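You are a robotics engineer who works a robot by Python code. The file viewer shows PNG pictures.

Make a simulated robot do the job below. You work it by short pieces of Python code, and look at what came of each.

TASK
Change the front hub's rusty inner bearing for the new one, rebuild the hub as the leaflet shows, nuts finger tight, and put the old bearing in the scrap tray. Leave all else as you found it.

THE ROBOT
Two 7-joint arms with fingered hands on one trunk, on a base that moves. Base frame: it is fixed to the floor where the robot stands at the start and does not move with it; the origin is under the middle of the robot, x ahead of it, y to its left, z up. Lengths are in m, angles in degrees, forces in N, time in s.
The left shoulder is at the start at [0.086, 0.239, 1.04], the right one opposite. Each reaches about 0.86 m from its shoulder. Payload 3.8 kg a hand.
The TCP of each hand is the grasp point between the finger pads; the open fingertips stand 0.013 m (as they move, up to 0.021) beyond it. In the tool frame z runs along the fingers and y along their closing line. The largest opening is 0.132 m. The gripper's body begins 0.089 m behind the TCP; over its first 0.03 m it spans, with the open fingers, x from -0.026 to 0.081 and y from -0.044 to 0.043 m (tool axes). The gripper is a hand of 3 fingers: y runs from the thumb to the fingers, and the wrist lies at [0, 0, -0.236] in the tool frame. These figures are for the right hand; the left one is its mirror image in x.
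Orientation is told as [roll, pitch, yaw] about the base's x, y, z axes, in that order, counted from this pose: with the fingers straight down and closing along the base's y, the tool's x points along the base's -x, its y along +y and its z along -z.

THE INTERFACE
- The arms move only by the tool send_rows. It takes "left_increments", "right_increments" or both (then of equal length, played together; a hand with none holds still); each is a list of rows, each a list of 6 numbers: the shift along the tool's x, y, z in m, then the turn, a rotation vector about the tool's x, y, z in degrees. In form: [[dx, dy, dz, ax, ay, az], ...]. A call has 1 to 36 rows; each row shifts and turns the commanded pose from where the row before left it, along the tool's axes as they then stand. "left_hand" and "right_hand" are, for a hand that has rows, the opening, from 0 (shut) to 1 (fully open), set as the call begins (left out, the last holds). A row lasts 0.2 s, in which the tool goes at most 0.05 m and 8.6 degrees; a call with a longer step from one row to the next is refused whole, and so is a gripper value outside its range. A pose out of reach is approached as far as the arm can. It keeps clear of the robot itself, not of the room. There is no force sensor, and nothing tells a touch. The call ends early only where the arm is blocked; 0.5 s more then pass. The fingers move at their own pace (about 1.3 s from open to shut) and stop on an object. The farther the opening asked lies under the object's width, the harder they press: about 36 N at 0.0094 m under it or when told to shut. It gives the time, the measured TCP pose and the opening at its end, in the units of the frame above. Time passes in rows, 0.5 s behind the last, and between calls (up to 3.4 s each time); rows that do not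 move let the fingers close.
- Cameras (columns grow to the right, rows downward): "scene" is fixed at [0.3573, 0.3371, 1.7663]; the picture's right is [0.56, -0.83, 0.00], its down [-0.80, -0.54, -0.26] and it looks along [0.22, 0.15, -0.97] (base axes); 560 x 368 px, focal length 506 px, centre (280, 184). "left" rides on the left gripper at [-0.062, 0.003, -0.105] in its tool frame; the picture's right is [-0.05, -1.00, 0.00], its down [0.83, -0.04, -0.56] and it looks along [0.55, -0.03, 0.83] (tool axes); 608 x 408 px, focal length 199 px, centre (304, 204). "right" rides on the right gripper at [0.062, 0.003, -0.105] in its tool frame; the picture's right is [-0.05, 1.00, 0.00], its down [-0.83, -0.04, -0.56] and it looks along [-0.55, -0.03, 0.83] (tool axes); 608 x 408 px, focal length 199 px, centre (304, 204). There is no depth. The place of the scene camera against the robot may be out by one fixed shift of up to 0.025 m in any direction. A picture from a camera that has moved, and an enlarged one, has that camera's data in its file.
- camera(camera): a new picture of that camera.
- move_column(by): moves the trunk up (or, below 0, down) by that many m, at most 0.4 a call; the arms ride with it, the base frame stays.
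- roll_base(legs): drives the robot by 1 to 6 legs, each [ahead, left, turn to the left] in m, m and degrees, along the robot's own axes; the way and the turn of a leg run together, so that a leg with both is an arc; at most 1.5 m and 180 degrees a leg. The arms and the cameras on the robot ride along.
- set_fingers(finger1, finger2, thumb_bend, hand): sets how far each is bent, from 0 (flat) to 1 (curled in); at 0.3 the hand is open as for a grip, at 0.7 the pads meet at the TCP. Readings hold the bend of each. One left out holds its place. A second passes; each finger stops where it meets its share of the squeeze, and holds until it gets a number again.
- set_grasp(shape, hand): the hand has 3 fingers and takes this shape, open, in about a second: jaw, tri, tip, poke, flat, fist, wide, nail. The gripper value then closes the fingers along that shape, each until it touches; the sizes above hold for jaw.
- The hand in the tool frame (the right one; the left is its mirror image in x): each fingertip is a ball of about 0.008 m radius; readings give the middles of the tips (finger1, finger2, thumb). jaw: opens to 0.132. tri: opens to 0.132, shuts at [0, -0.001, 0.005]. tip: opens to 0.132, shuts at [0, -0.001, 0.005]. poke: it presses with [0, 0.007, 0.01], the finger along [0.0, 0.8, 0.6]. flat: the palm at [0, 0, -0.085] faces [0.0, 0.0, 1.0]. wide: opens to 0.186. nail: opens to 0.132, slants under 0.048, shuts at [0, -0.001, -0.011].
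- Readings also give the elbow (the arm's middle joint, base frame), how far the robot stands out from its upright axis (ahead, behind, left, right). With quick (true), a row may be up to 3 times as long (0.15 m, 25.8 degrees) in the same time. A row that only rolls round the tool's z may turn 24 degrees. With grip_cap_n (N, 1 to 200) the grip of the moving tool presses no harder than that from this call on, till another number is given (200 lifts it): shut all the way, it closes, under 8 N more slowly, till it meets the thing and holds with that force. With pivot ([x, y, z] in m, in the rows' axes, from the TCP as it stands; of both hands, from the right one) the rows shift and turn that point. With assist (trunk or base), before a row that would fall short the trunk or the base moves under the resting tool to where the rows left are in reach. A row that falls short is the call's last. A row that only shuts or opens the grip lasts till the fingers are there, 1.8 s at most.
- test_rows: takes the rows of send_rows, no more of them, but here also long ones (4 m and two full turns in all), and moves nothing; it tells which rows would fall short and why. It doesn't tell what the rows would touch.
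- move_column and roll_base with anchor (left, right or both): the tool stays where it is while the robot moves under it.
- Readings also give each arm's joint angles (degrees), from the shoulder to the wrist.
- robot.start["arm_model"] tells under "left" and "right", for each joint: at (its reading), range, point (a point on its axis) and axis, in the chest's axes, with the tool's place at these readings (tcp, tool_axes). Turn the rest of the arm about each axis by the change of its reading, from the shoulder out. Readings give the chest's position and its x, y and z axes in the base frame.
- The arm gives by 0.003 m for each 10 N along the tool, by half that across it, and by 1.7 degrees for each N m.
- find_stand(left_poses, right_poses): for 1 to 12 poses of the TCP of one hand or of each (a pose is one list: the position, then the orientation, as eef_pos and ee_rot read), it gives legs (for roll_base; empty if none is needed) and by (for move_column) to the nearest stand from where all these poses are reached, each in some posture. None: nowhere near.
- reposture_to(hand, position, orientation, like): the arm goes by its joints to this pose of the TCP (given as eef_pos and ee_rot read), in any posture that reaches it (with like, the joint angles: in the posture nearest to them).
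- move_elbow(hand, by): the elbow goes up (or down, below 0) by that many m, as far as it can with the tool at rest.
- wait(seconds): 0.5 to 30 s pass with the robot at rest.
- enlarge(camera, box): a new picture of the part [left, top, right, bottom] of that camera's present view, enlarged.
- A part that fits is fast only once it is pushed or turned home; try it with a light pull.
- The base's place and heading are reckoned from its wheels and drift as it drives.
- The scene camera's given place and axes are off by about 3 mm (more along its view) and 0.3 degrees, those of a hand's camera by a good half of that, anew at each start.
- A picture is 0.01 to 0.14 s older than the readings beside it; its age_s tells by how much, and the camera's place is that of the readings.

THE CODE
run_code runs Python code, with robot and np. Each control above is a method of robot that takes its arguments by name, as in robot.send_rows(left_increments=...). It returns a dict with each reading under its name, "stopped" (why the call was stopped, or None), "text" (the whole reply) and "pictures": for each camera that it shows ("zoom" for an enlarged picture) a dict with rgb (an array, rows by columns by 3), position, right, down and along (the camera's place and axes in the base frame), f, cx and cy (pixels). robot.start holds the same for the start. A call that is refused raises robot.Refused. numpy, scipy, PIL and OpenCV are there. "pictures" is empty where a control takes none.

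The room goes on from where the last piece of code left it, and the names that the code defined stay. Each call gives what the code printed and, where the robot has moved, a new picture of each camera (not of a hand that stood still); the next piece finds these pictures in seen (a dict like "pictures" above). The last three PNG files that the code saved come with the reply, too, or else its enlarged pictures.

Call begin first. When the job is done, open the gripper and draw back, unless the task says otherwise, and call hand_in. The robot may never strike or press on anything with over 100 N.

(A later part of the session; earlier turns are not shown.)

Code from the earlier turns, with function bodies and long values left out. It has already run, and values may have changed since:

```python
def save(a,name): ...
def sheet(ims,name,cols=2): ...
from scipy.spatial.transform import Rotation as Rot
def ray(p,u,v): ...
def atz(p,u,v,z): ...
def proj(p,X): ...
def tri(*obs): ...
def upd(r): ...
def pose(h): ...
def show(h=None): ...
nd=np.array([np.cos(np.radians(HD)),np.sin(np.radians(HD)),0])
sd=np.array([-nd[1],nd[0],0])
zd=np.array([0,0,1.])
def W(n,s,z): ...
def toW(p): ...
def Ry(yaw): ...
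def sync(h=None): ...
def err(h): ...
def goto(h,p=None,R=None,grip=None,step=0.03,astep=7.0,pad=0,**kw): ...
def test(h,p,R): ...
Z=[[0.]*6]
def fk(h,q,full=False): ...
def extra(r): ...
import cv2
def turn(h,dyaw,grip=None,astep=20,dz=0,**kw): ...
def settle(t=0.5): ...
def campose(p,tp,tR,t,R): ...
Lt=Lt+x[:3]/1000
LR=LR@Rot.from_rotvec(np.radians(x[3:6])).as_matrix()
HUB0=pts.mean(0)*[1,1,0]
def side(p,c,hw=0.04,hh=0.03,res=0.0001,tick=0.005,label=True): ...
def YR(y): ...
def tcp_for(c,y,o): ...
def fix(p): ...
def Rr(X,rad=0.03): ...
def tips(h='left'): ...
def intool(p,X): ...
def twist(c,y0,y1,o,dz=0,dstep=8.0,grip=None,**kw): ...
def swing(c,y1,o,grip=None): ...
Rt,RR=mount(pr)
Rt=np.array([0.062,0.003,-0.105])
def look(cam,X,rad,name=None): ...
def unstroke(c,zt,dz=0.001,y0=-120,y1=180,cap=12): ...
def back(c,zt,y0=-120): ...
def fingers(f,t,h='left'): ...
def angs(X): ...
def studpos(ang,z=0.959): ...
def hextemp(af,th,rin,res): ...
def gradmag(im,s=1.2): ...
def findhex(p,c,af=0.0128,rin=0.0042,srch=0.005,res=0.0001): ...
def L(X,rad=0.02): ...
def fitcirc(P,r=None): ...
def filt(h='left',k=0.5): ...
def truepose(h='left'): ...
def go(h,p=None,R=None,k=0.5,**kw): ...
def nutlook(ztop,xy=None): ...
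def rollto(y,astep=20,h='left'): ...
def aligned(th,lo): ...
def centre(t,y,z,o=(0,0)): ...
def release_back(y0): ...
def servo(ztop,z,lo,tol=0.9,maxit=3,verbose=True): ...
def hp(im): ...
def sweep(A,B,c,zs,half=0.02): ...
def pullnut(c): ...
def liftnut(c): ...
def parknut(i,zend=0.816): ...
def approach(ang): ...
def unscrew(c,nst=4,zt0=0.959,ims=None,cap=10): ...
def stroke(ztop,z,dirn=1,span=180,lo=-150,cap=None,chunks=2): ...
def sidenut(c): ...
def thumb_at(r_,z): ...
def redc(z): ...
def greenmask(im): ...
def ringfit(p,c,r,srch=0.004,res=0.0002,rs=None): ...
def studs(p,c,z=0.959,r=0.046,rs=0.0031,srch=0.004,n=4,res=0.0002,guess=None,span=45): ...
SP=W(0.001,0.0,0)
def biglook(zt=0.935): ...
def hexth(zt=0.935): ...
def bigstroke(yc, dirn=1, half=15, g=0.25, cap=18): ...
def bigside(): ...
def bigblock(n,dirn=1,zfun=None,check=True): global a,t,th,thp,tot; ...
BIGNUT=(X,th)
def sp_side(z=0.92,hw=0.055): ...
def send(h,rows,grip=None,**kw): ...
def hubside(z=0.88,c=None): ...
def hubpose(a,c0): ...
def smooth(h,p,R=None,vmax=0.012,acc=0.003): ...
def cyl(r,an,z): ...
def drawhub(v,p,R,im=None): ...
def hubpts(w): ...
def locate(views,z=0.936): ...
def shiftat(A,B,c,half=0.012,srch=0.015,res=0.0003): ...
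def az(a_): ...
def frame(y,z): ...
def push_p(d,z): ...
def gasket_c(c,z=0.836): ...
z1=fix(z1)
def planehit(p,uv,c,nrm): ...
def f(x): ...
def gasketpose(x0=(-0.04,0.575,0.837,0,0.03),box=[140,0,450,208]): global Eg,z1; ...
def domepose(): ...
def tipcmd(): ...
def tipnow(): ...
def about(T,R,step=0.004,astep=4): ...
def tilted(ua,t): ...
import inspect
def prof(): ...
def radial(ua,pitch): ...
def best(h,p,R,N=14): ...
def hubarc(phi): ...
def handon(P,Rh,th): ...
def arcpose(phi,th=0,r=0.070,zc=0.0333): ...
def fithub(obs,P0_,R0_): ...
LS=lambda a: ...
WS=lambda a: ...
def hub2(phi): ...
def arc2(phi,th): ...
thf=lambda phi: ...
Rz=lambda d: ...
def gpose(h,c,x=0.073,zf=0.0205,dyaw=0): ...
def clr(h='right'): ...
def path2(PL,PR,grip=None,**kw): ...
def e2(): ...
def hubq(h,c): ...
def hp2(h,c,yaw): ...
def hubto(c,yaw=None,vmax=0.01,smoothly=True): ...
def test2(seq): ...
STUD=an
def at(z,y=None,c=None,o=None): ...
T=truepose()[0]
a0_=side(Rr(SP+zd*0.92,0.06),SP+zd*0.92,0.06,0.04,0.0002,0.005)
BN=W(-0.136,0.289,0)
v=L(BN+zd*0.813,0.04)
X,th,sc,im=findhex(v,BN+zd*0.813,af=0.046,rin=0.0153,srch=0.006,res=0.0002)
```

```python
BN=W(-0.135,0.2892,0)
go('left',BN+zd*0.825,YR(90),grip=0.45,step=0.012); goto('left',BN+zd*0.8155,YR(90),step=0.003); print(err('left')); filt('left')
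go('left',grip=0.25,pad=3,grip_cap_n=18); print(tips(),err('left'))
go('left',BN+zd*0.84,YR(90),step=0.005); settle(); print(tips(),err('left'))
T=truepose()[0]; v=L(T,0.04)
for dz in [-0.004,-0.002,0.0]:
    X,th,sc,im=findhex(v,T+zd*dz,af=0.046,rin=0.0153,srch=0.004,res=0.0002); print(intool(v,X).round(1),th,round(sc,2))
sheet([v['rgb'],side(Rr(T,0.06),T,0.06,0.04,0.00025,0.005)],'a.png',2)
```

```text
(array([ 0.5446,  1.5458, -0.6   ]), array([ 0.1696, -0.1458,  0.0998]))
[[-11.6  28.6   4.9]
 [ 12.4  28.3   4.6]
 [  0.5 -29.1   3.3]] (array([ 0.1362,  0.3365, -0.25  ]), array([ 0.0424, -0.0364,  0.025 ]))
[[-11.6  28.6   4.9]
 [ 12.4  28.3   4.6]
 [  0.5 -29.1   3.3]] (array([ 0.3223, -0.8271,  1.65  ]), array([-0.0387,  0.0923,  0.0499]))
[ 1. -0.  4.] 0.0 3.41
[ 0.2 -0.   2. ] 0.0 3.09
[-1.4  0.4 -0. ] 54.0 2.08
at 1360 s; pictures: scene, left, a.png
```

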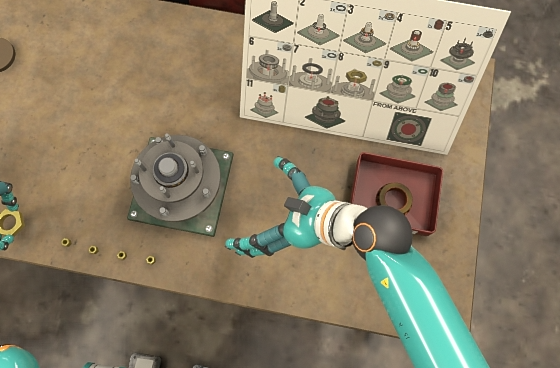

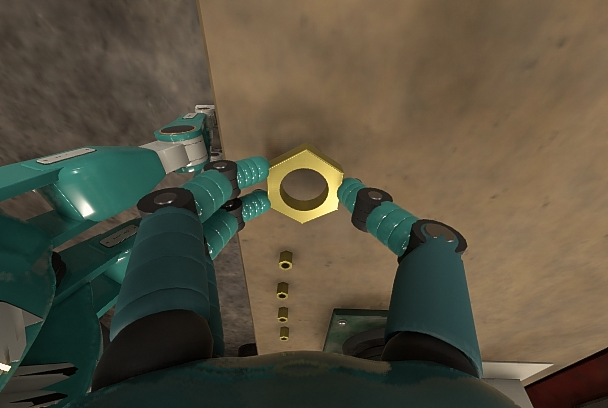

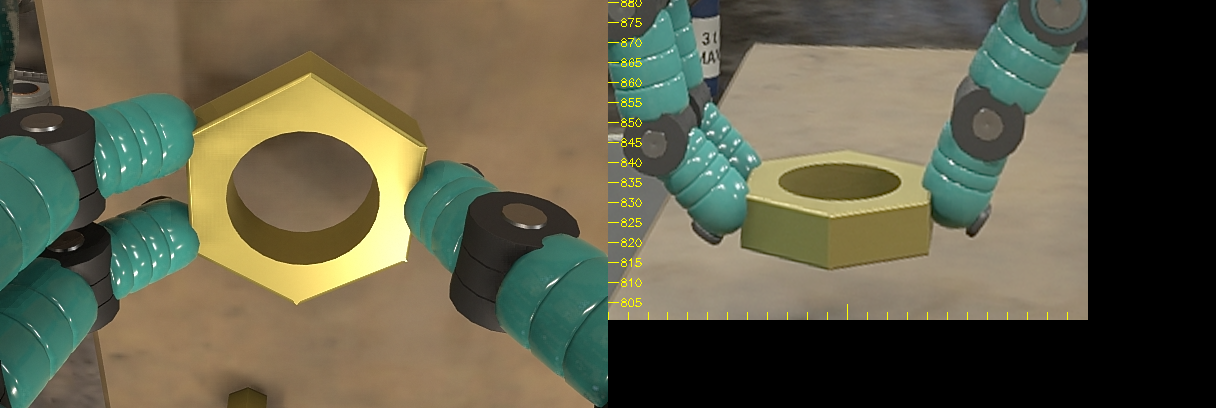

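```python
YC=STUD+45; o_tool=np.array([0.0005,0,0])
smooth('left',BN+zd*0.99,YR(90),vmax=0.03); smooth('left',*at(0.99,YC+15),vmax=0.03); filt('left')
go('left',*at(0.962,YC+15),step=0.008); go('left',*at(0.959,YC+15)); settle()
a=side(Rr(SP+zd*0.94,0.04),SP+zd*0.94,0.04,0.025,0.000125,0.002)
T=truepose()[0]; v=L(T,0.04); X,th,sc,im=findhex(v,T-zd*0.0033,af=0.046,rin=0.0153,srch=0.004,res=0.0002); print(toW(X),intool(v,X).round(1),th,round(sc,2))
sheet([v['rgb'],a],'a.png',2)
```

```text
[ 0.0016 -0.      0.9563] [ 0.8 -0.1  3.3] 38.0 2.52
at 1368 s; pictures: scene, left, a.png
```

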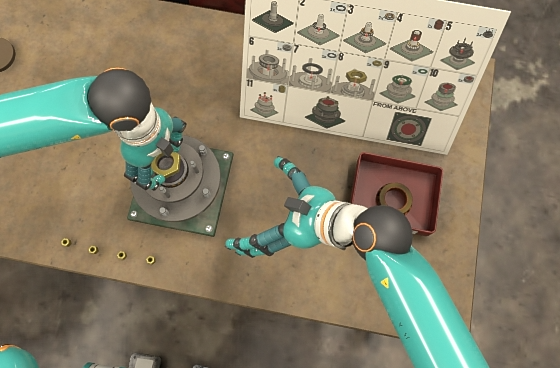

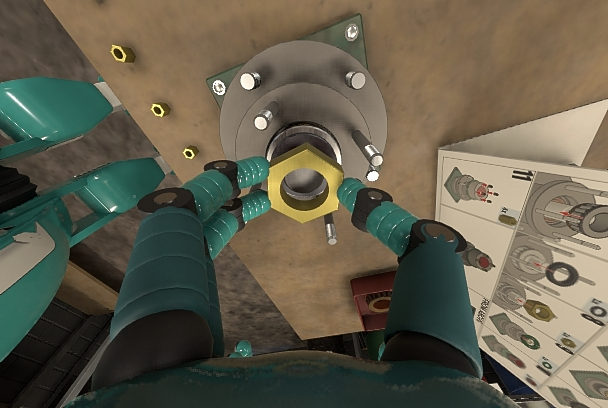

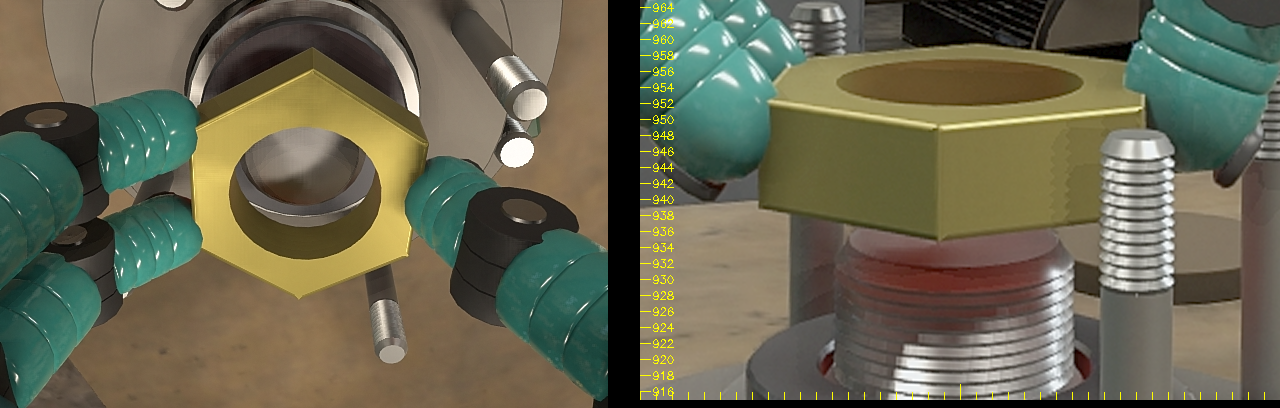

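```python
CN=SP-nd*0.0006
go('left',*at(0.957,YC+10,CN))
for z,st in [(0.951,0.002),(0.947,0.002),(0.944,0.001),(0.942,0.001)]:
    goto('left',*at(z,YC+10,CN),step=st); e=err('left'); print(z,e[0].round(1),e[1].round(2),tips()[:,1].round(1))
    if e[0][2]>2.2: break
    filt('left',0.3)
T=pose('left')[0]; v=L(T,0.04)
sheet([v['rgb'],side(Rr(SP+zd*0.935,0.04),SP+zd*0.93,0.04,0.025,0.000125,0.002)],'a.png',2)
```

```text
0.951 [-1.   0.2 -1.1] [-0.   -0.    0.15] [ 27.8  28.3 -29.1]
0.947 [0.8 0.3 0.2] [0.   0.   0.15] [ 27.8  28.3 -29.1]
0.944 [-0.  -1.   1.1] [-0.01 -0.1   0.15] [ 27.8  28.3 -29.3]
0.942 [-0.  -0.9  2.7] [-0.11 -0.09  0.15] [ 27.8  28.3 -29.3]
at 1372 s; pictures: scene, left, a.png
```

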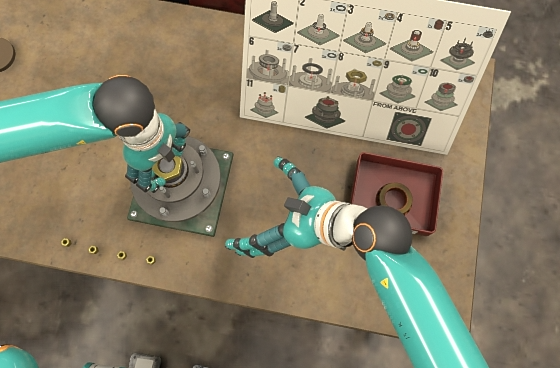

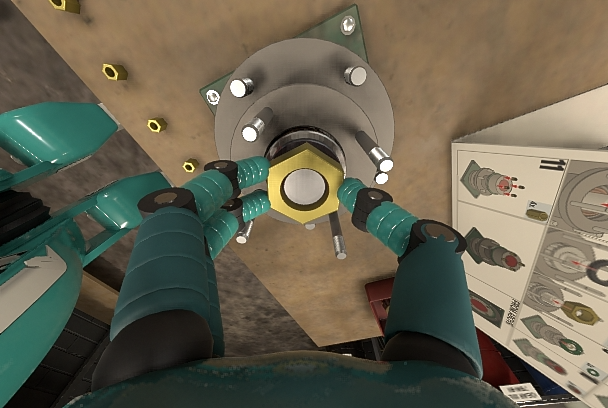

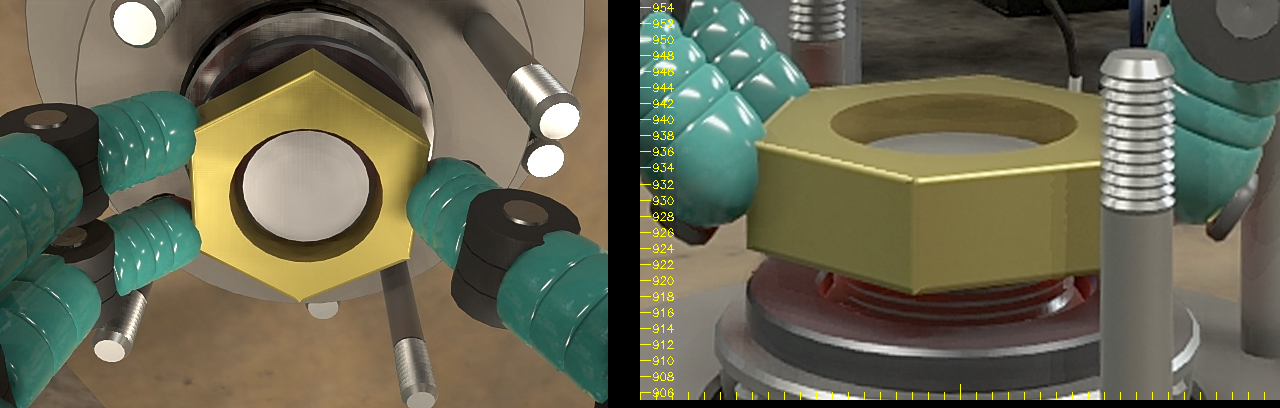

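```python
import time
turn('left',-25,astep=8.5); print(err('left'))
send('left',Z+[[0,0,0,0,0,-15]]*2,0.45); filt('left',0.3)
go('left',SP-nd*0.0004+zd*0.9405,YR(YC+15),k=0.3)
X,t,thp,sc,a=hexth(0.941); print(t.round(1),thp,sc); tot=0
zf_=lambda:max(0.935,0.941+tot/360*0.0015)
t0=time.time(); print(bigblock(12,-1,zf_),time.time()-t0)
sheet([a['rgb'],side(Rr(SP+zd*0.935,0.04),SP+zd*0.93,0.04,0.025,0.000125,0.002)],'a.png',2)
```

```text
(array([ 0.098 , -1.0069,  2.6   ]), array([-0.1355, -0.0405,  0.3501]))
[ 0.2 -0.5 -0.8] 8.0 2.411057472229004
1 [ 28.9  28.2 -29. ] [ 0.4  0.2 -1.3] t [-0.4 -0.5 -1.4] th 10.0 2.4 -58.0
3 [ 29.6  27.5 -28.5] [-0.5 -0.6 -0.8] t [-0.3 -1.2 -0.3] th 14.0 2.5 -114.0
5 [ 29.9  27.5 -28.8] [ 0.6  0.6 -1.3] t [-0.9  0.9  0.3] th 18.0 2.5 -170.0
7 [ 28.   26.9 -29.8] [-0.1  0.2 -1.9] t [ 1.7 -1.2 -0.4] th 20.0 2.6 -228.0
9 [ 29.1  26.8 -29.7] [ 1.2  1.1 -0.6] t [-0.5  0.2 -1.4] th 22.0 2.5 -286.0
11 [ 28.7  27.  -28.9] [ 0.6  0.4 -1.5] t [-0.  -0.  -1.2] th 24.0 2.5 -344.0
True 85.14133834838867
at 1420 s; pictures: scene, left, a.png
```

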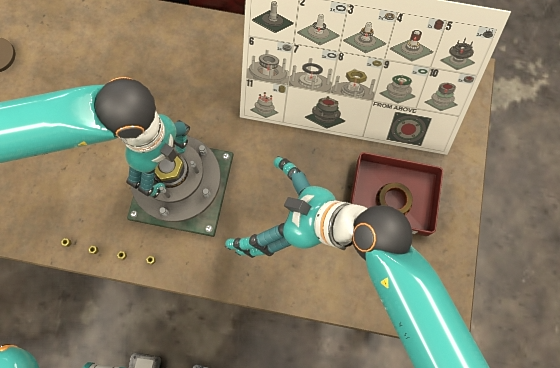

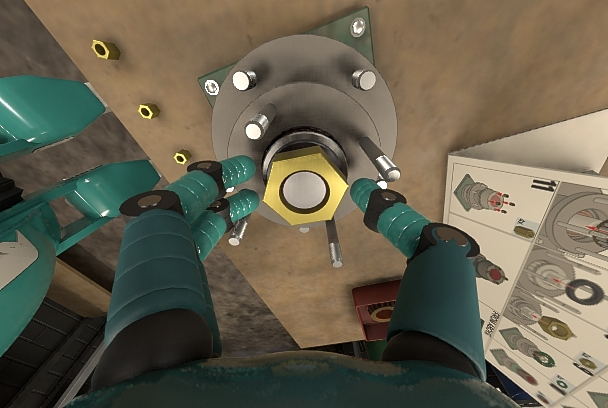

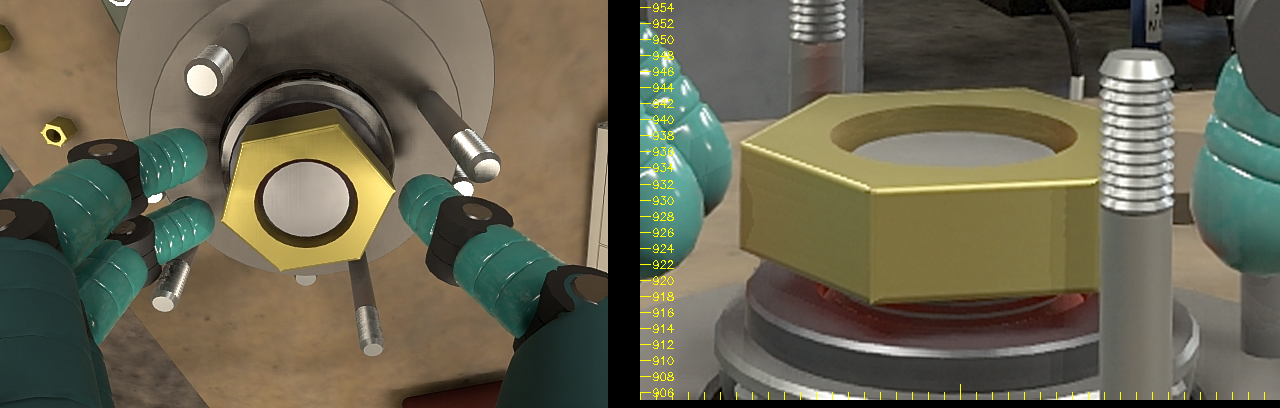

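```python
print(bigblock(30,-1,zf_))
sheet([a['rgb'],side(Rr(SP+zd*0.935,0.04),SP+zd*0.93,0.04,0.025,0.000125,0.002)],'a.png',2)
```

```text
1 [ 30.7  27.3 -28.6] [ 0.3 -0.5 -0.2] t [-0.1 -0.1 -0.9] th 24.0 2.5 -404.0
3 [ 30.4  26.9 -29.2] [ 0.7 -0.7 -1.9] t [ 0.1  0.2 -1.3] th 24.0 2.5 -464.0
5 [ 28.7  27.  -28.9] [0.3 1.7 0.3] t [-0.8 -0.2 -0.3] th 26.0 2.5 -522.0
7 [ 29.1  27.1 -30.1] [0.9 1.1 0.1] t [-1.1 -0.5 -1.2] th 26.0 2.4 -582.0
9 [ 28.2  26.8 -29.7] [-0.2  1.3 -0.4] t [ 0.1 -0.1 -0.7] th 28.0 2.5 -640.0
11 [ 27.9  26.8 -30.3] [1.8 1.1 0.6] t [-1.1 -0.1  0.3] th 28.0 2.6 -700.0
13 [ 29.1  26.9 -29.1] [ 0.8 -0.8 -1.6] t [-0.1 -0.5 -0.9] th 26.0 2.5 -762.0
15 [ 28.   26.9 -29.5] [ 0.3  0.1 -0.4] t [-0.2  1.2 -1.3] th 28.0 2.6 -820.0
17 [ 29.   26.7 -30.9] [ 1.4 -0.3 -0.4] t [ 0.2 -0.3 -0.9] th 28.0 2.5 -880.0
19 [ 29.3  26.9 -29.5] [ 0.2 -0.2 -1.2] t [-0.3 -0.3 -1.6] th 28.0 2.4 -940.0
21 [ 26.6  27.1 -30.1] [ 0.1  1.  -1.3] t [-0.3 -0.4 -0.8] th 30.0 2.5 -998.0
23 [ 28.   26.7 -30.2] [ 1.6 -1.   1.5] t [ 0.4 -0.4  0.1] th 30.0 2.5 -1058.0
25 [ 27.8  27.4 -30. ] [ 1.3  0.7 -0.1] t [-0.6  0.4 -0.3] th 30.0 2.3 -1118.0
27 [ 27.7  26.8 -30.1] [ 1.1  0.9 -0.7] t [-0.1 -0.  -0.4] th 30.0 2.5 -1178.0
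29 [ 28.   27.  -29.7] [ 1.4  1.6 -0.7] t [0.7 0.8 0.2] th 30.0 2.5 -1238.0
True
at 1540 s; pictures: scene, left, a.png
```

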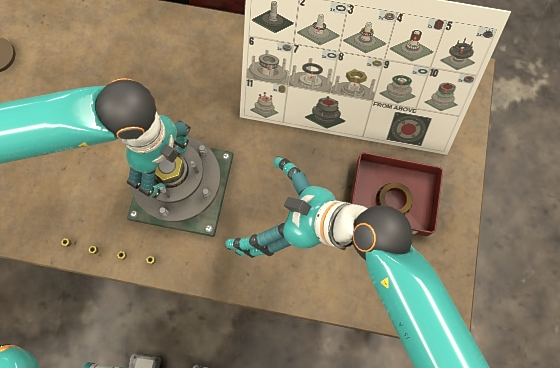

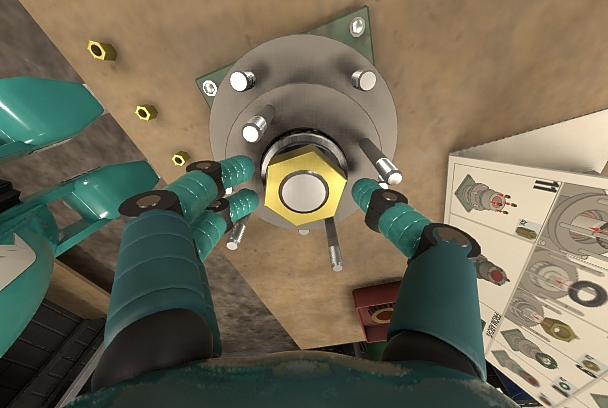

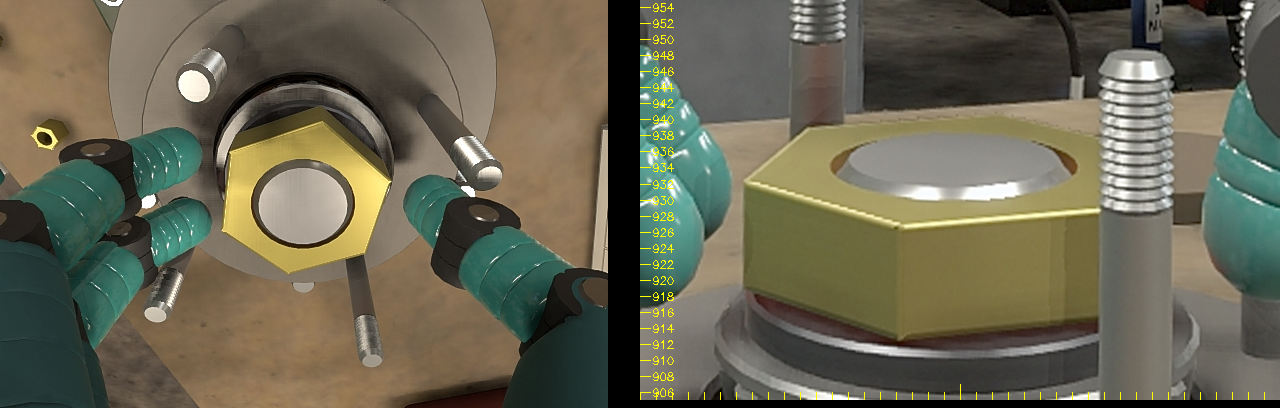

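```python
def onebig(cap=18,g=0.25):
    global tot,thp
    send('left',Z+[[0,0,0,0,0,10]]*3,g,grip_cap_n=cap); tt=tips()[:,1]; e=err('left')
    send('left',Z+[[0,0,0,0,0,-15]]*2,0.45); filt('left',0.15)
    X,t,th,sc,a=hexth(0.935); d=(th-thp+45)%60-45; tot+=d; thp=th
    print(tt,e[0].round(1),e[1].round(2),'t',t.round(1),'th',th,'d',d,tot)
    if np.hypot(*t[:2])>1.3 or abs(t[2]+1.0)>1.4: centre(t*0.7,YC+15,0.934)
    return d,a
for k in range(9):
    d,a=onebig()
    if d>-18: break
sheet([a['rgb'],side(Rr(SP+zd*0.935,0.04),SP+zd*0.93,0.04,0.025,0.000125,0.002)],'a.png',2)
```

```text
[ 27.9  29.9 -28.8] [-0.5 -0.2  0.1] [ 0.14 -0.21 -0.21] t [ 0.9 -0.4 -0.7] th 0.0 d -30.0 -1268.0
[ 26.3  26.5 -31.1] [1.7 0.8 0.2] [0.17 0.14 0.31] t [ 0.1 -0.5  0.5] th 30.0 d -30.0 -1298.0
[ 28.4  30.1 -28.9] [-0.9 -0.9 -0.9] [ 0.07  0.14 -0.17] t [ 0.1  0.2 -0.8] th 0.0 d -30.0 -1328.0
[ 28.   26.8 -30.1] [ 0.9  0.9 -1.2] [0.05 0.26 0.03] t [ 0.2  0.1 -0.9] th 30.0 d -30.0 -1358.0
[ 27.7  30.5 -28.3] [ 0.6 -0.4 -0.7] [ 0.21  0.08 -0.07] t [-0.2 -0.1 -1.1] th 2.0 d -28.0 -1386.0
[ 27.8  27.  -30. ] [ 2.   0.6 -1.1] [0.07 0.03 0.72] t [ 0.   0.3 -0.3] th 34.0 d -28.0 -1414.0
[ 24.4  28.3 -29.8] [2.3 3.3 0. ] [ 0.1  -0.32  1.52] t [ 0.6 -0.4 -0.5] th 34.0 d 0.0 -1414.0
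at 1567 s; pictures: scene, a.png
```

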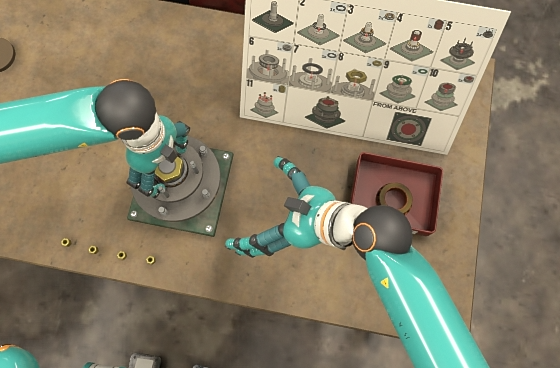

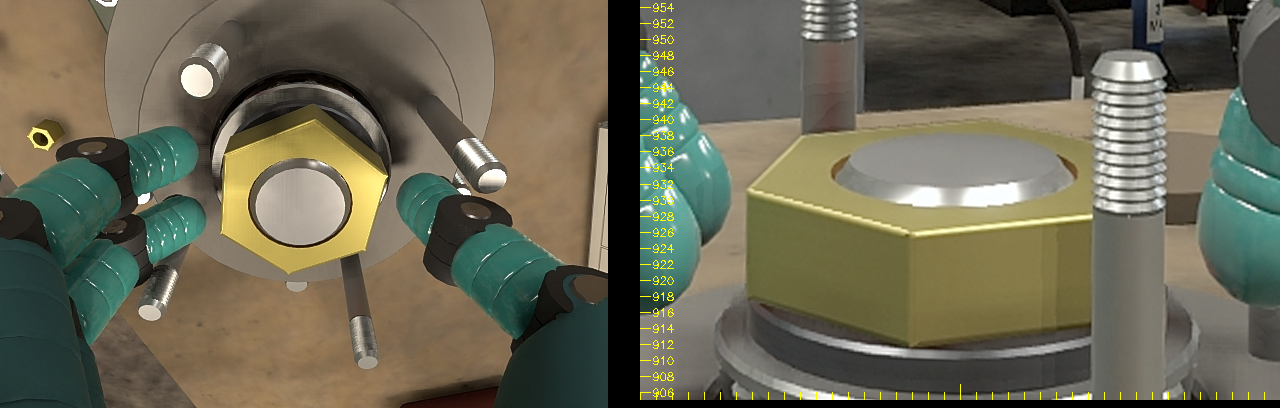

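```python
go('left',SP+zd*1.03,YR(YC),grip=0.45,step=0.02)
def cam(h):
    r=robot.camera(camera=h); p=dict(r['pictures'][h]); return p
go('left',W(-0.3,0.55,1.08),YR(90),grip=1.0,step=0.045)
SV=[]
for y in [170,90,0,-90]:
    rollto(y); settle(); SV.append(cam('left'))
sheet([p['rgb'] for p in SV],'a.png',2); show('left')
```

```text
left [-0.0098, 1.0391, 1.0808] [0.0, 0.2, -67.3] w 0.1321 j [101.6, 137.3, -82.6, 127.5, -68.5, 95.3, -167.7] el [-0.2957, 0.9589, 1.279]
at 1580 s; pictures: scene, left, a.png
```

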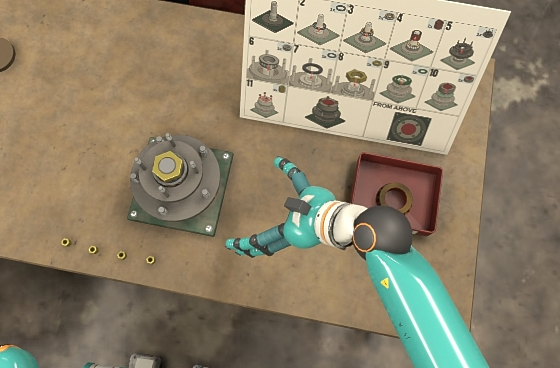

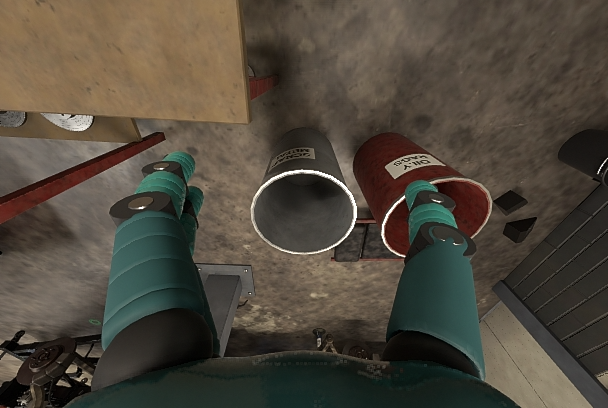

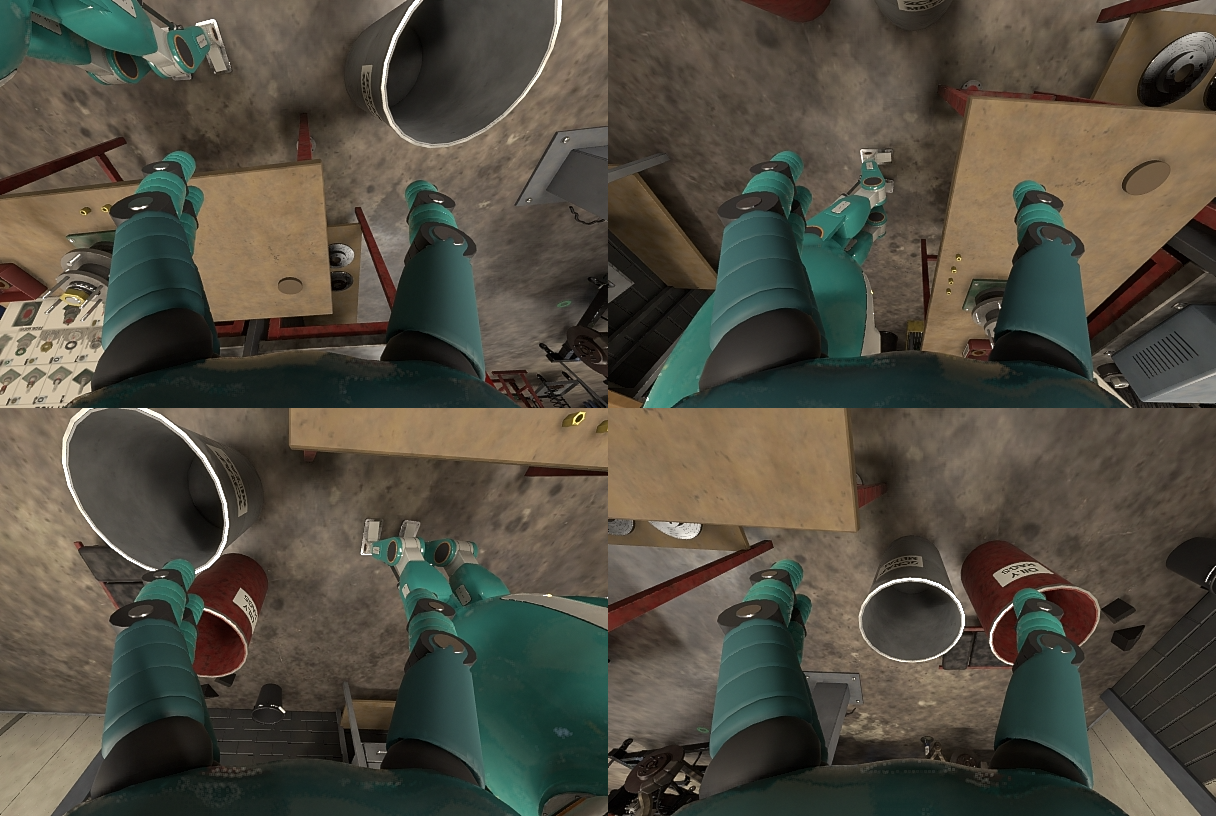

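```python
def floormap(p,n0,n1,s0,s1,res=0.004,z=0,grid=0.2):
    ns=np.arange(n1,n0,-res); ss=np.arange(s1,s0,-res)
    X=HUB0+ns[:,None,None]*nd+ss[None,:,None]*sd+z*zd
    uv=proj(p,X).astype(np.float32)-0.5; uv[((X-p['position'])@p['along'])<0.01]=-10
    im=cv2.remap(p['rgb'],uv[...,0],uv[...,1],cv2.INTER_LINEAR); im=(255*(im/255.)**0.75).astype(np.uint8).copy()
    for n in np.arange(np.ceil(n0/grid)*grid,n1,grid):
        y=int((n1-n)/res); cv2.line(im,(0,y),(im.shape[1],y),(255,255,0),1); cv2.putText(im,'%.2f'%n,(2,y-2),0,0.36,(255,255,0),1)
    for s in np.arange(np.ceil(s0/grid)*grid,s1,grid):
        x=int((s1-s)/res); cv2.line(im,(x,0),(x,im.shape[0]),(255,255,0),1); cv2.putText(im,'%.2f'%s,(x+2,12),0,0.36,(255,255,0),1)
    return im
sheet([floormap(p,-1.4,0.8,-0.6,1.8,grid=0.4) for p in SV],'b.png',2)
rollto(0); rollto(90); rollto(170)
print(toW(SV[2]['position']))
p_=W(-0.33,0.45,0.70); print(test('left',p_,YR(170)))
```

```text
[-0.2367  0.5534  1.1845]
every row is in reach
left fingertips at the last pose, as now bent (base frame): [[0.004, 0.858, 0.693], [0.027, 0.863, 0.694], [-0.017, 1.006, 0.695]]
at 1584 s; pictures: scene, left, b.png
```

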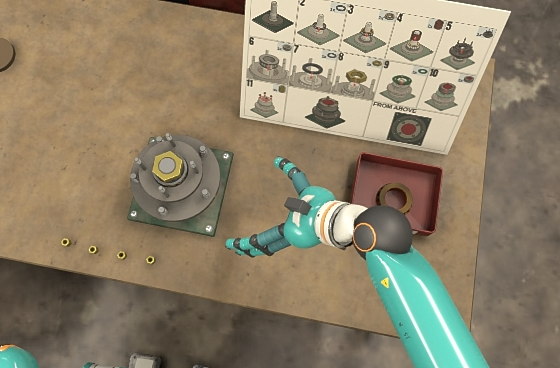

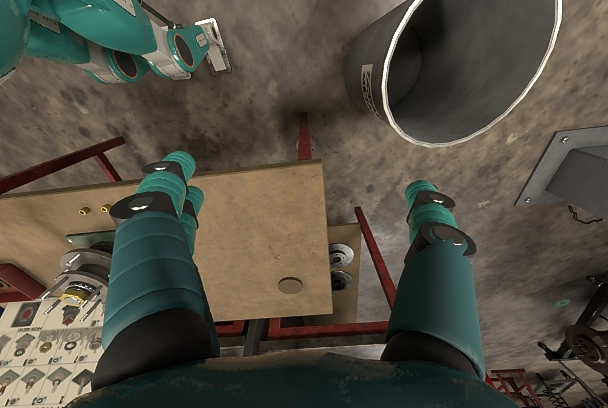

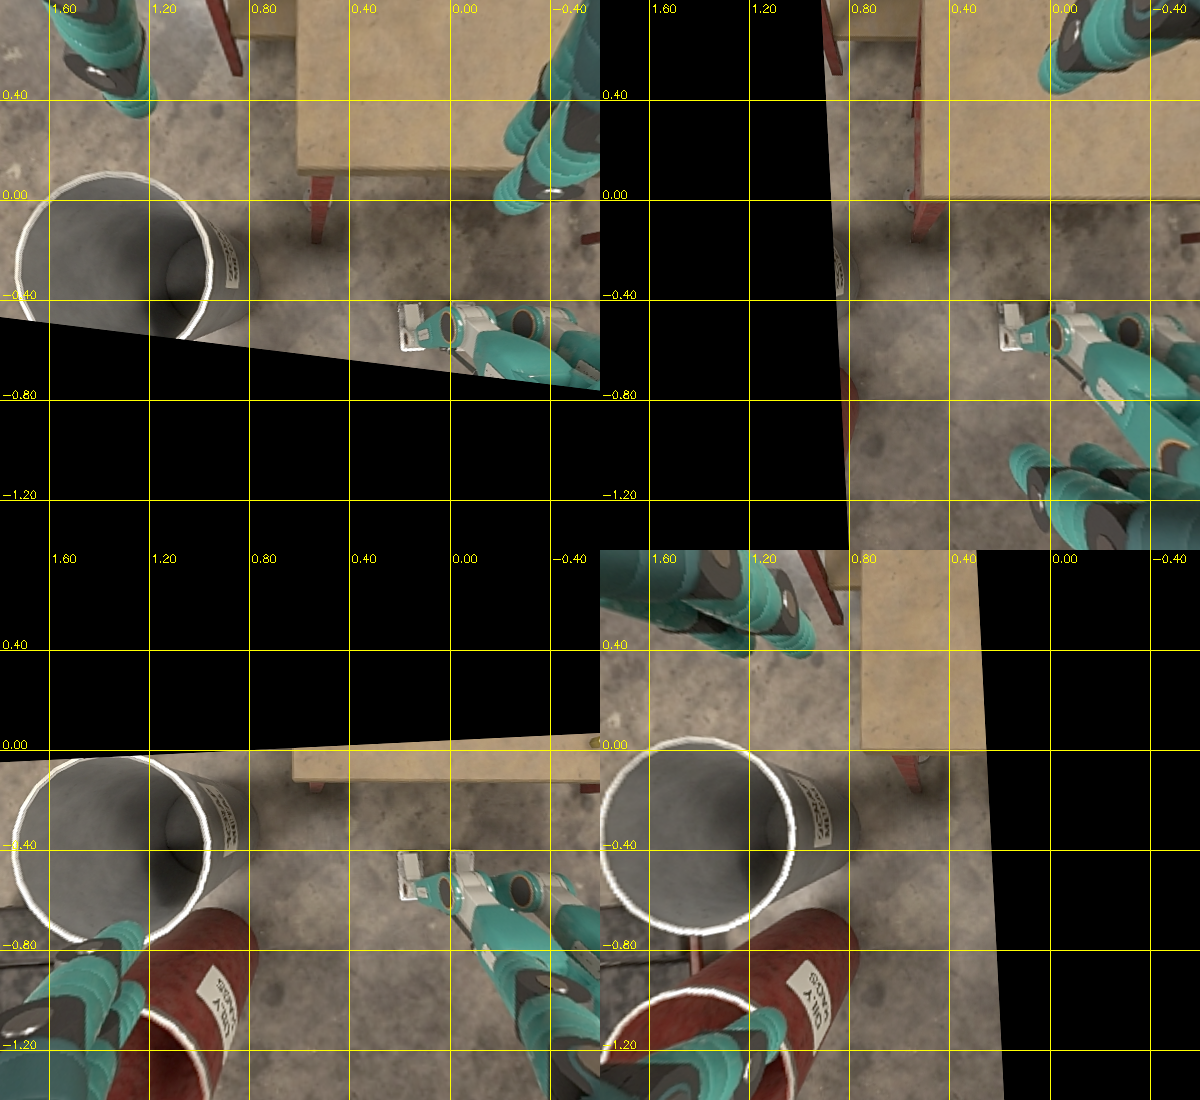

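```python
go('left',W(-0.38,0.42,1.0),YR(170),step=0.045)
go('left',W(-0.38,0.42,0.62),YR(170),step=0.04); settle(); show('left')
U1=cam('left'); z1=L(W(0,0.535,0.02),0.25)
sheet([U1['rgb'],z1['rgb']],'a.png',2); print(toW(U1['position']))
```

```text
NOTE ['left hand out of reach, approached as far as the arm can: row 2 (row 2: joint 2, 4 at its end (1 is at the shoulder); short by 0.003 m and 0.0 degrees)']
SHORT [13.343  80.3248 43.7   ] [ 0.0758  0.1194 -0.2001]
Traceback (most recent call last):
  File "code181", line 1, in <module>
    go('left',W(-0.38,0.42,1.0),YR(170),step=0.045)
    ~~^^^^^^^^^^^^^^^^^^^^^^^^^^^^^^^^^^^^^^^^^^^^^
  File "code29", line 6, in go
    r=goto(h,p,R,**kw); filt(h,k); return r
  File "code6", line 37, in goto
    return send(h,rows,grip,**kw)
  File "code84", line 11, in send
    print('SHORT',e,ea); sync(h); raise RuntimeError('fell short / stopped')
                                  ^^^^^^^^^^^^^^^^^^^^^^^^^^^^^^^^^^^^^^^^^^
RuntimeError: fell short / stopped
at 1585 s; pictures: scene, left
```

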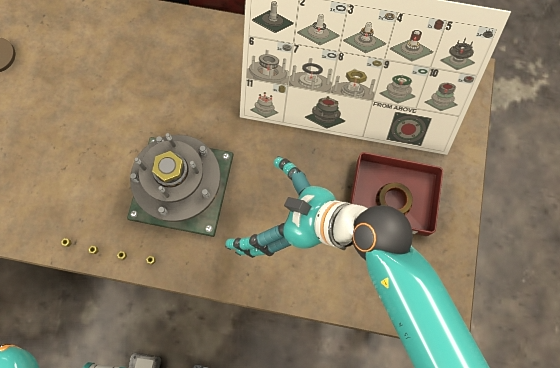

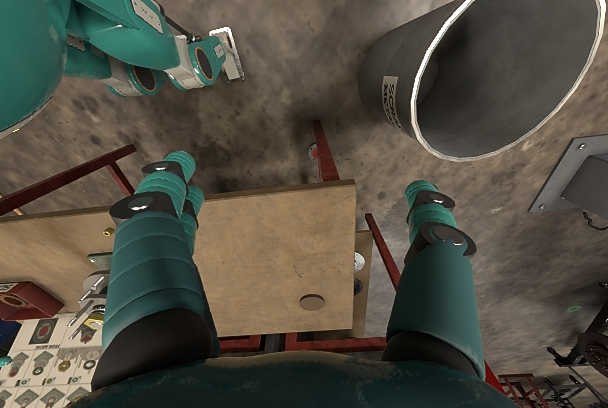

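```python
show(); sync()
go('left',W(-0.25,0.45,1.03),YR(170))
go('right',W(-0.14,-0.17,1.05),grip=0.3)
r=upd(robot.roll_base(legs=[[-0.35,0.0,0]])); sync(); print(extra(r),r['robot x, y, heading'],r['stands out']); show()
print(toW(np.r_[r['robot x, y, heading'][:2],0]))
p_=W(-0.55,0.36,0.62); print(test('left',p_,YR(170)))
```

```text
left [-0.0212, 0.9664, 1.0437] [-0.1, -0.1, -167.5] w 0.1321 j [74.8, 146.7, -68.5, 143.9, -62.4, 74.6, 95.0] el [-0.3065, 0.8996, 1.3451]
right [0.5019, 0.4686, 0.9867] [-0.3, -46.6, 98.1] w 0.1313 j [60.1, 88.0, -57.1, 106.4, -48.7, 49.1, 29.8] el [0.3364, 0.0721, 1.2013]
[] [-0.3292, 0.3729, 22.7] [0.424, 0.28, 0.611, 0.624]
left [-0.2435, 0.825, 1.0287] [0.0, -0.1, -167.0] w 0.1321 j [68.4, 122.2, -56.2, 137.7, -67.8, 77.3, 116.0] el [-0.532, 0.8643, 1.3202]
right [0.0941, 0.2991, 1.0504] [-0.3, -46.4, 98.2] w 0.0391 j [57.1, 107.8, -51.7, 126.2, -38.0, 44.8, 30.1] el [-0.057, -0.1026, 1.2731]
[-0.8499  0.0603  0.    ]
every row is in reach
left fingertips at the last pose, as now bent (base frame): [[-0.163, 0.69, 0.614], [-0.14, 0.695, 0.615], [-0.184, 0.838, 0.615]]
at 1590 s; pictures: scene, right, left
```

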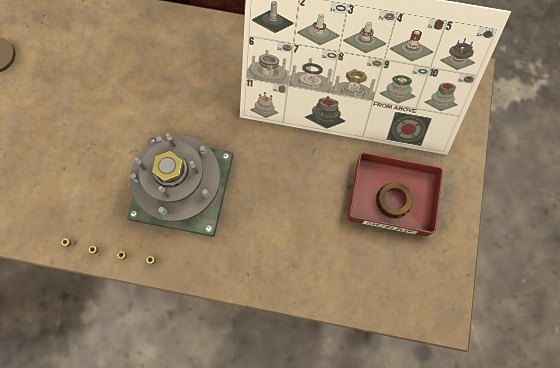

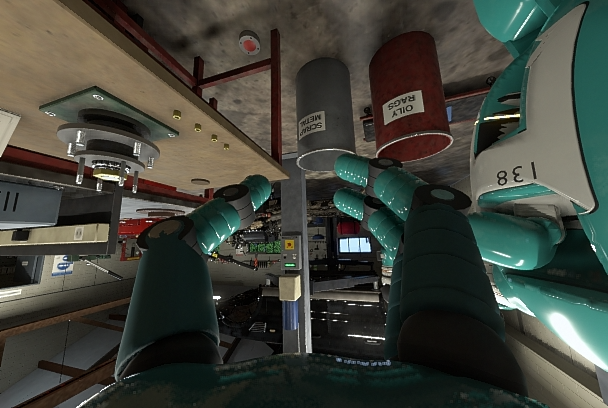

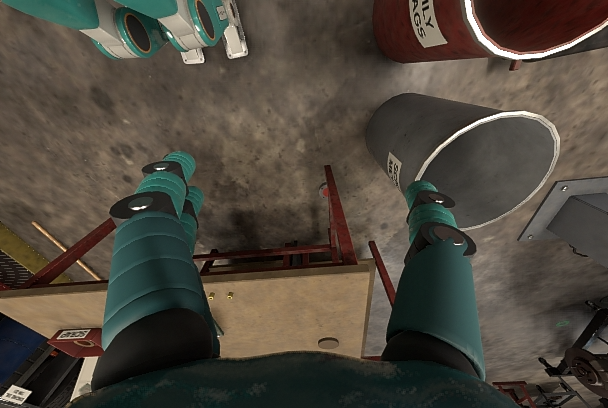

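```python
Ra_=cam('right'); za=Rr(W(0.05,0.535,0.12),0.3)
go('left',W(-0.52,0.32,0.95),YR(170),step=0.04); go('left',W(-0.52,0.27,0.62),YR(170),step=0.04); settle(); show('left')
U1=cam('left'); z1=L(W(0.05,0.535,0.12),0.3)
sheet([za['rgb'],z1['rgb']],'a.png',2); print(toW(U1['position']),toW(Ra_['position']))
```

```text
left [-0.103, 0.6945, 0.6214] [0.0, 0.1, -167.5] w 0.1321 j [46.6, 49.6, -78.3, 99.4, -129.0, 64.0, 147.0] el [-0.3019, 0.862, 1.0067]
[-0.5774  0.2788  0.7256] [-0.5221 -0.2842  1.0786]
at 1595 s; pictures: scene, left, a.png
```

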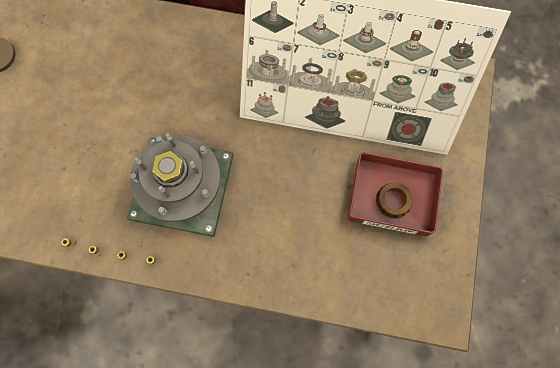

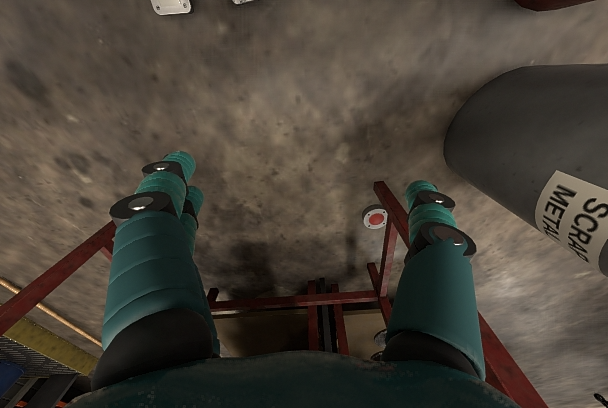

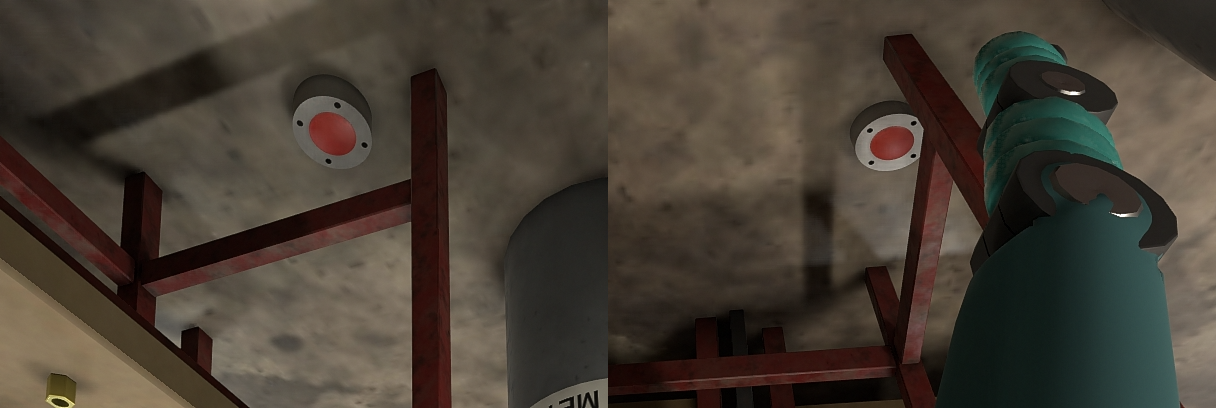

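```python
def T2(a,b):
    r=tri((za,*a),(z1,*b)); 
    return toW(r[0] if isinstance(r,tuple) else r).round(3), (r[1] if isinstance(r,tuple) else None)
print('cap',T2((332,132),(284,142)))
print('front leg foot near corner',toW(atz(za,434,69,0)),toW(atz(z1,286,35,0)),toW(atz(z1,305,35,0)),toW(atz(z1,276,38,0)))
print('rear leg foot',toW(atz(za,143,172,0)),toW(atz(z1,258,269,0)))
def ats(p,u,v,s):
    d=ray(p,u,v); d=d[1] if isinstance(d,tuple) else d
    o=p['position']; t=(s-toW(o)[1])/(d@sd); return toW(o+t*d).round(3)
print('bar', [ats(za,*q,0.518) for q in [(411,180),(411,203),(140,268),(140,285)]])
```

```text
cap (array([-0.   ,  0.526,  0.031]), [0.0032, 0.0032])
front leg foot near corner [-0.1706  0.512   0.    ] [-0.1679  0.5274 -0.    ] [-0.1645  0.5544  0.    ] [-0.1648  0.5135  0.    ]
rear leg foot [0.328  0.5099 0.    ] [0.3405 0.5136 0.    ]
bar [array([-0.131,  0.518,  0.16 ]), array([-0.131,  0.518,  0.197]), array([0.33 , 0.518, 0.164]), array([0.328, 0.518, 0.195])]
at 1595 s; pictures: none, as the robot has not moved
```

```python
go('left',W(-0.48,0.36,0.92),YR(120),step=0.04)
for by in [-0.25,-0.22]:
    r=upd(robot.move_column(by=by)); sync(); print(extra(r),toW(r['chest position']).round(3),np.round(r['chest axes'],2).tolist(),r['stands out'],r['trunk travel left (down, up)']); show()
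print(toW(fk('left',r['left_joint angles'],True)[2][1]),toW(fk('right',r['right_joint angles'],True)[2][1]))
```

```text
[] [-0.783  0.062  0.934] [[0.74, 0.31, -0.6], [-0.38, 0.92, 0.0], [0.55, 0.23, 0.8]] [0.449, 0.301, 0.615, 0.568] [-0.224, 0.257]
left [-0.1052, 0.7928, 0.6705] [-0.2, 0.1, 142.6] w 0.1321 j [59.9, 100.5, -28.0, 139.3, -90.1, 79.9, 92.0] el [-0.3503, 0.955, 0.9597]
right [0.095, 0.3001, 0.7988] [-0.4, -46.6, 98.2] w 0.0391 j [70.1, 139.8, -51.9, 140.1, -5.1, 36.9, -3.4] el [-0.0643, -0.0467, 1.1235]
['the left hand was carried 0.01 m aside', 'the right hand was carried 0.023 m aside'] [-0.719  0.061  0.714] [[0.62, 0.26, -0.74], [-0.38, 0.92, 0.0], [0.68, 0.28, 0.67]] [0.458, 0.295, 0.611, 0.557] [-0.004, 0.477]
left [-0.0943, 0.7963, 0.4329] [4.2, -2.4, 142.5] w 0.1321 j [48.0, 113.1, -13.2, 143.7, -85.9, 69.8, 93.0] el [-0.3029, 0.9702, 0.7846]
right [0.1164, 0.3083, 0.5629] [6.5, -45.0, 93.2] w 0.0391 j [82.9, 146.7, -58.7, 144.0, -5.2, 39.4, -4.3] el [-0.0271, -0.0203, 0.9098]
[-0.6902  0.3017  0.6923] [-0.6796 -0.1769  0.6956]
at 1605 s; pictures: scene, right, left
```

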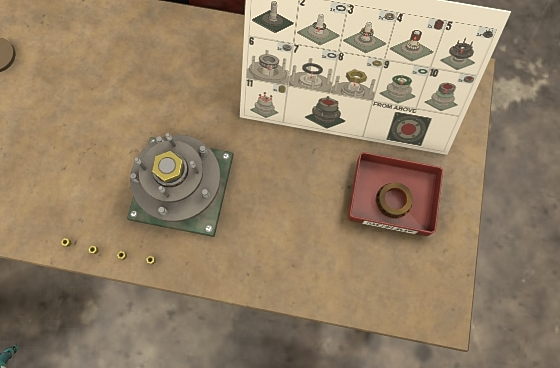

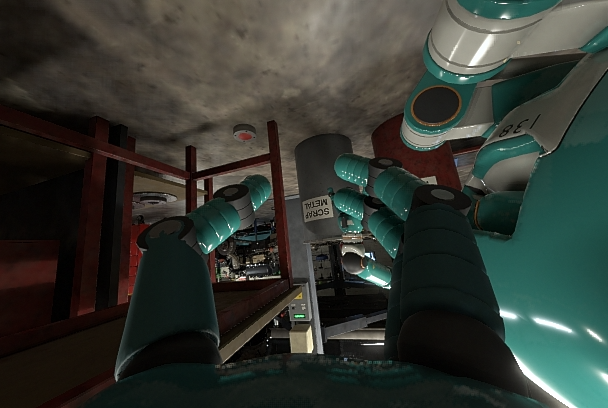

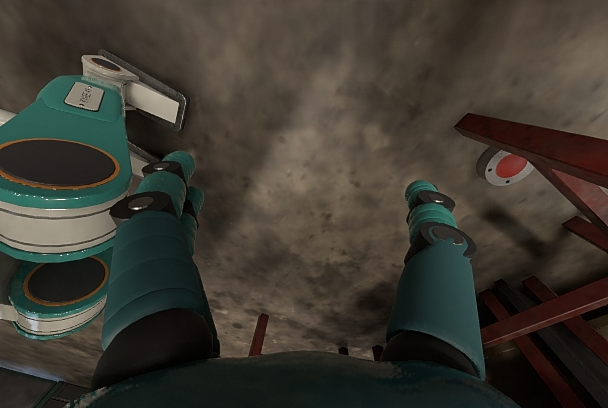

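```python
def campose_for(h,pos,tgt,roll=0):
    """tool pose with the camera at pos looking at tgt; roll 0: fingers above the view axis (picture upside down)"""
    t,Rc=(Lt,LR) if h=='left' else (Rt,RR)
    v=campose(dict(f=198.6,cx=304,cy=204),np.zeros(3),np.eye(3),t,Rc)
    C=np.stack([v['right'],v['down'],v['along']],1)
    al=np.array(tgt)-pos; al/=np.linalg.norm(al); dn=zd-al*al[2]; dn/=np.linalg.norm(dn)
    dn=Rot.from_rotvec(al*np.radians(roll)).as_matrix()@dn
    R=np.stack([np.cross(dn,al),dn,al],1)@C.T
    return pos-R@v['position'],R
for roll in [0,90,180,-90]:
    p_,R_=campose_for('left',W(-0.36,0.50,0.55),W(-0.55,0.06,0.65),roll)
    print(roll,toW(p_).round(2),'wrist',toW(p_-R_[:,2]*0.236).round(2),best('left',p_,R_,8)[:1],test('left',p_,R_)[:100])
```

```text
0 [-0.41  0.39  0.57] wrist [-0.32  0.59  0.66] [(21, [49, 113, -26, 93, -9, 94, -32], [-0.59, 0.6, 0.78])] every row is in reach
left fingertips at the last pose, as now bent (base frame): [[-0.122, 0.85, 0.
90 [-0.4   0.39  0.57] wrist [-0.45  0.62  0.54] [(38, [0, 79, 25, 101, 3, 77, -110], [-0.72, 0.62, 0.65])] left hand would fall short: row 1, 2, 3, 4, 5, 6, 7, 8, 9, 10, 11, 12 (row 1: joint 4 at its end (1 
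180 [-0.41  0.39  0.58] wrist [-0.34  0.54  0.41] [(2, [46, 69, -17, 81, 16, 113, 169], [-0.61, 0.57, 0.54])] left hand would fall short: row 8, 9, 10, 11, 12, 13 (row 8: joint 3, 6 at its end (1 is at the shou
-90 [-0.41  0.39  0.57] wrist [-0.22  0.52  0.53] [] left hand would fall short: row 8, 9 (row 8: joint 3, 6 at its end (1 is at the shoulder); short by
at 1605 s; pictures: scene
```

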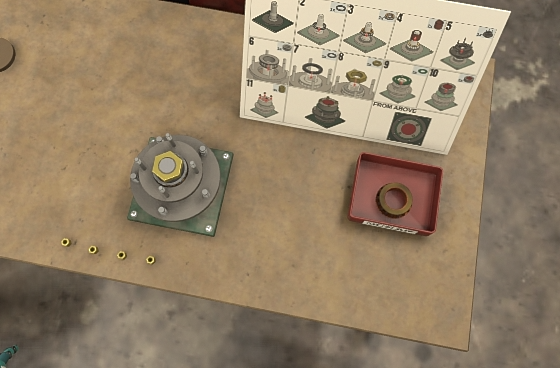

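```python
p_,R_=campose_for('left',W(-0.38,0.50,0.55),W(-0.55,0.06,0.65),0)
go('left',p_,R_); settle(); show('left'); B1=cam('left')
def planemap(p,s,n0,n1,z0,z1,res=0.002,grid=0.1):
    ns=np.arange(n1,n0,-res); zs=np.arange(z1,z0,-res)
    X=HUB0+ns[None,:,None]*nd+zs[:,None,None]*zd+s*sd
    uv=proj(p,X).astype(np.float32)-0.5; uv[((X-p['position'])@p['along'])<0.01]=-10
    im=cv2.remap(p['rgb'],uv[...,0],uv[...,1],cv2.INTER_LINEAR); im=(255*(im/255.)**0.7).astype(np.uint8).copy()
    for n in np.arange(np.ceil(n0/grid)*grid,n1,grid):
        x=int((n1-n)/res); cv2.line(im,(x,0),(x,im.shape[0]),(255,255,0),1); cv2.putText(im,'%.1f'%n,(x+2,12),0,0.36,(255,255,0),1)
    for z in np.arange(np.ceil(z0/grid)*grid,z1,grid):
        y=int((z1-z)/res); cv2.line(im,(0,y),(im.shape[1],y),(255,255,0),1); cv2.putText(im,'%.1f'%z,(2,y-2),0,0.36,(255,255,0),1)
    return im
save(planemap(B1,0.06,-1.1,0.1,0,1.15),'a.png')
```

```text
left [-0.0613, 0.8425, 0.5691] [-6.9, 68.0, 83.8] w 0.1321 j [90.1, 115.5, -68.1, 98.5, -9.8, 91.3, -32.5] el [-0.3227, 0.9659, 0.7809]
at 1608 s; pictures: scene, left, a.png
```

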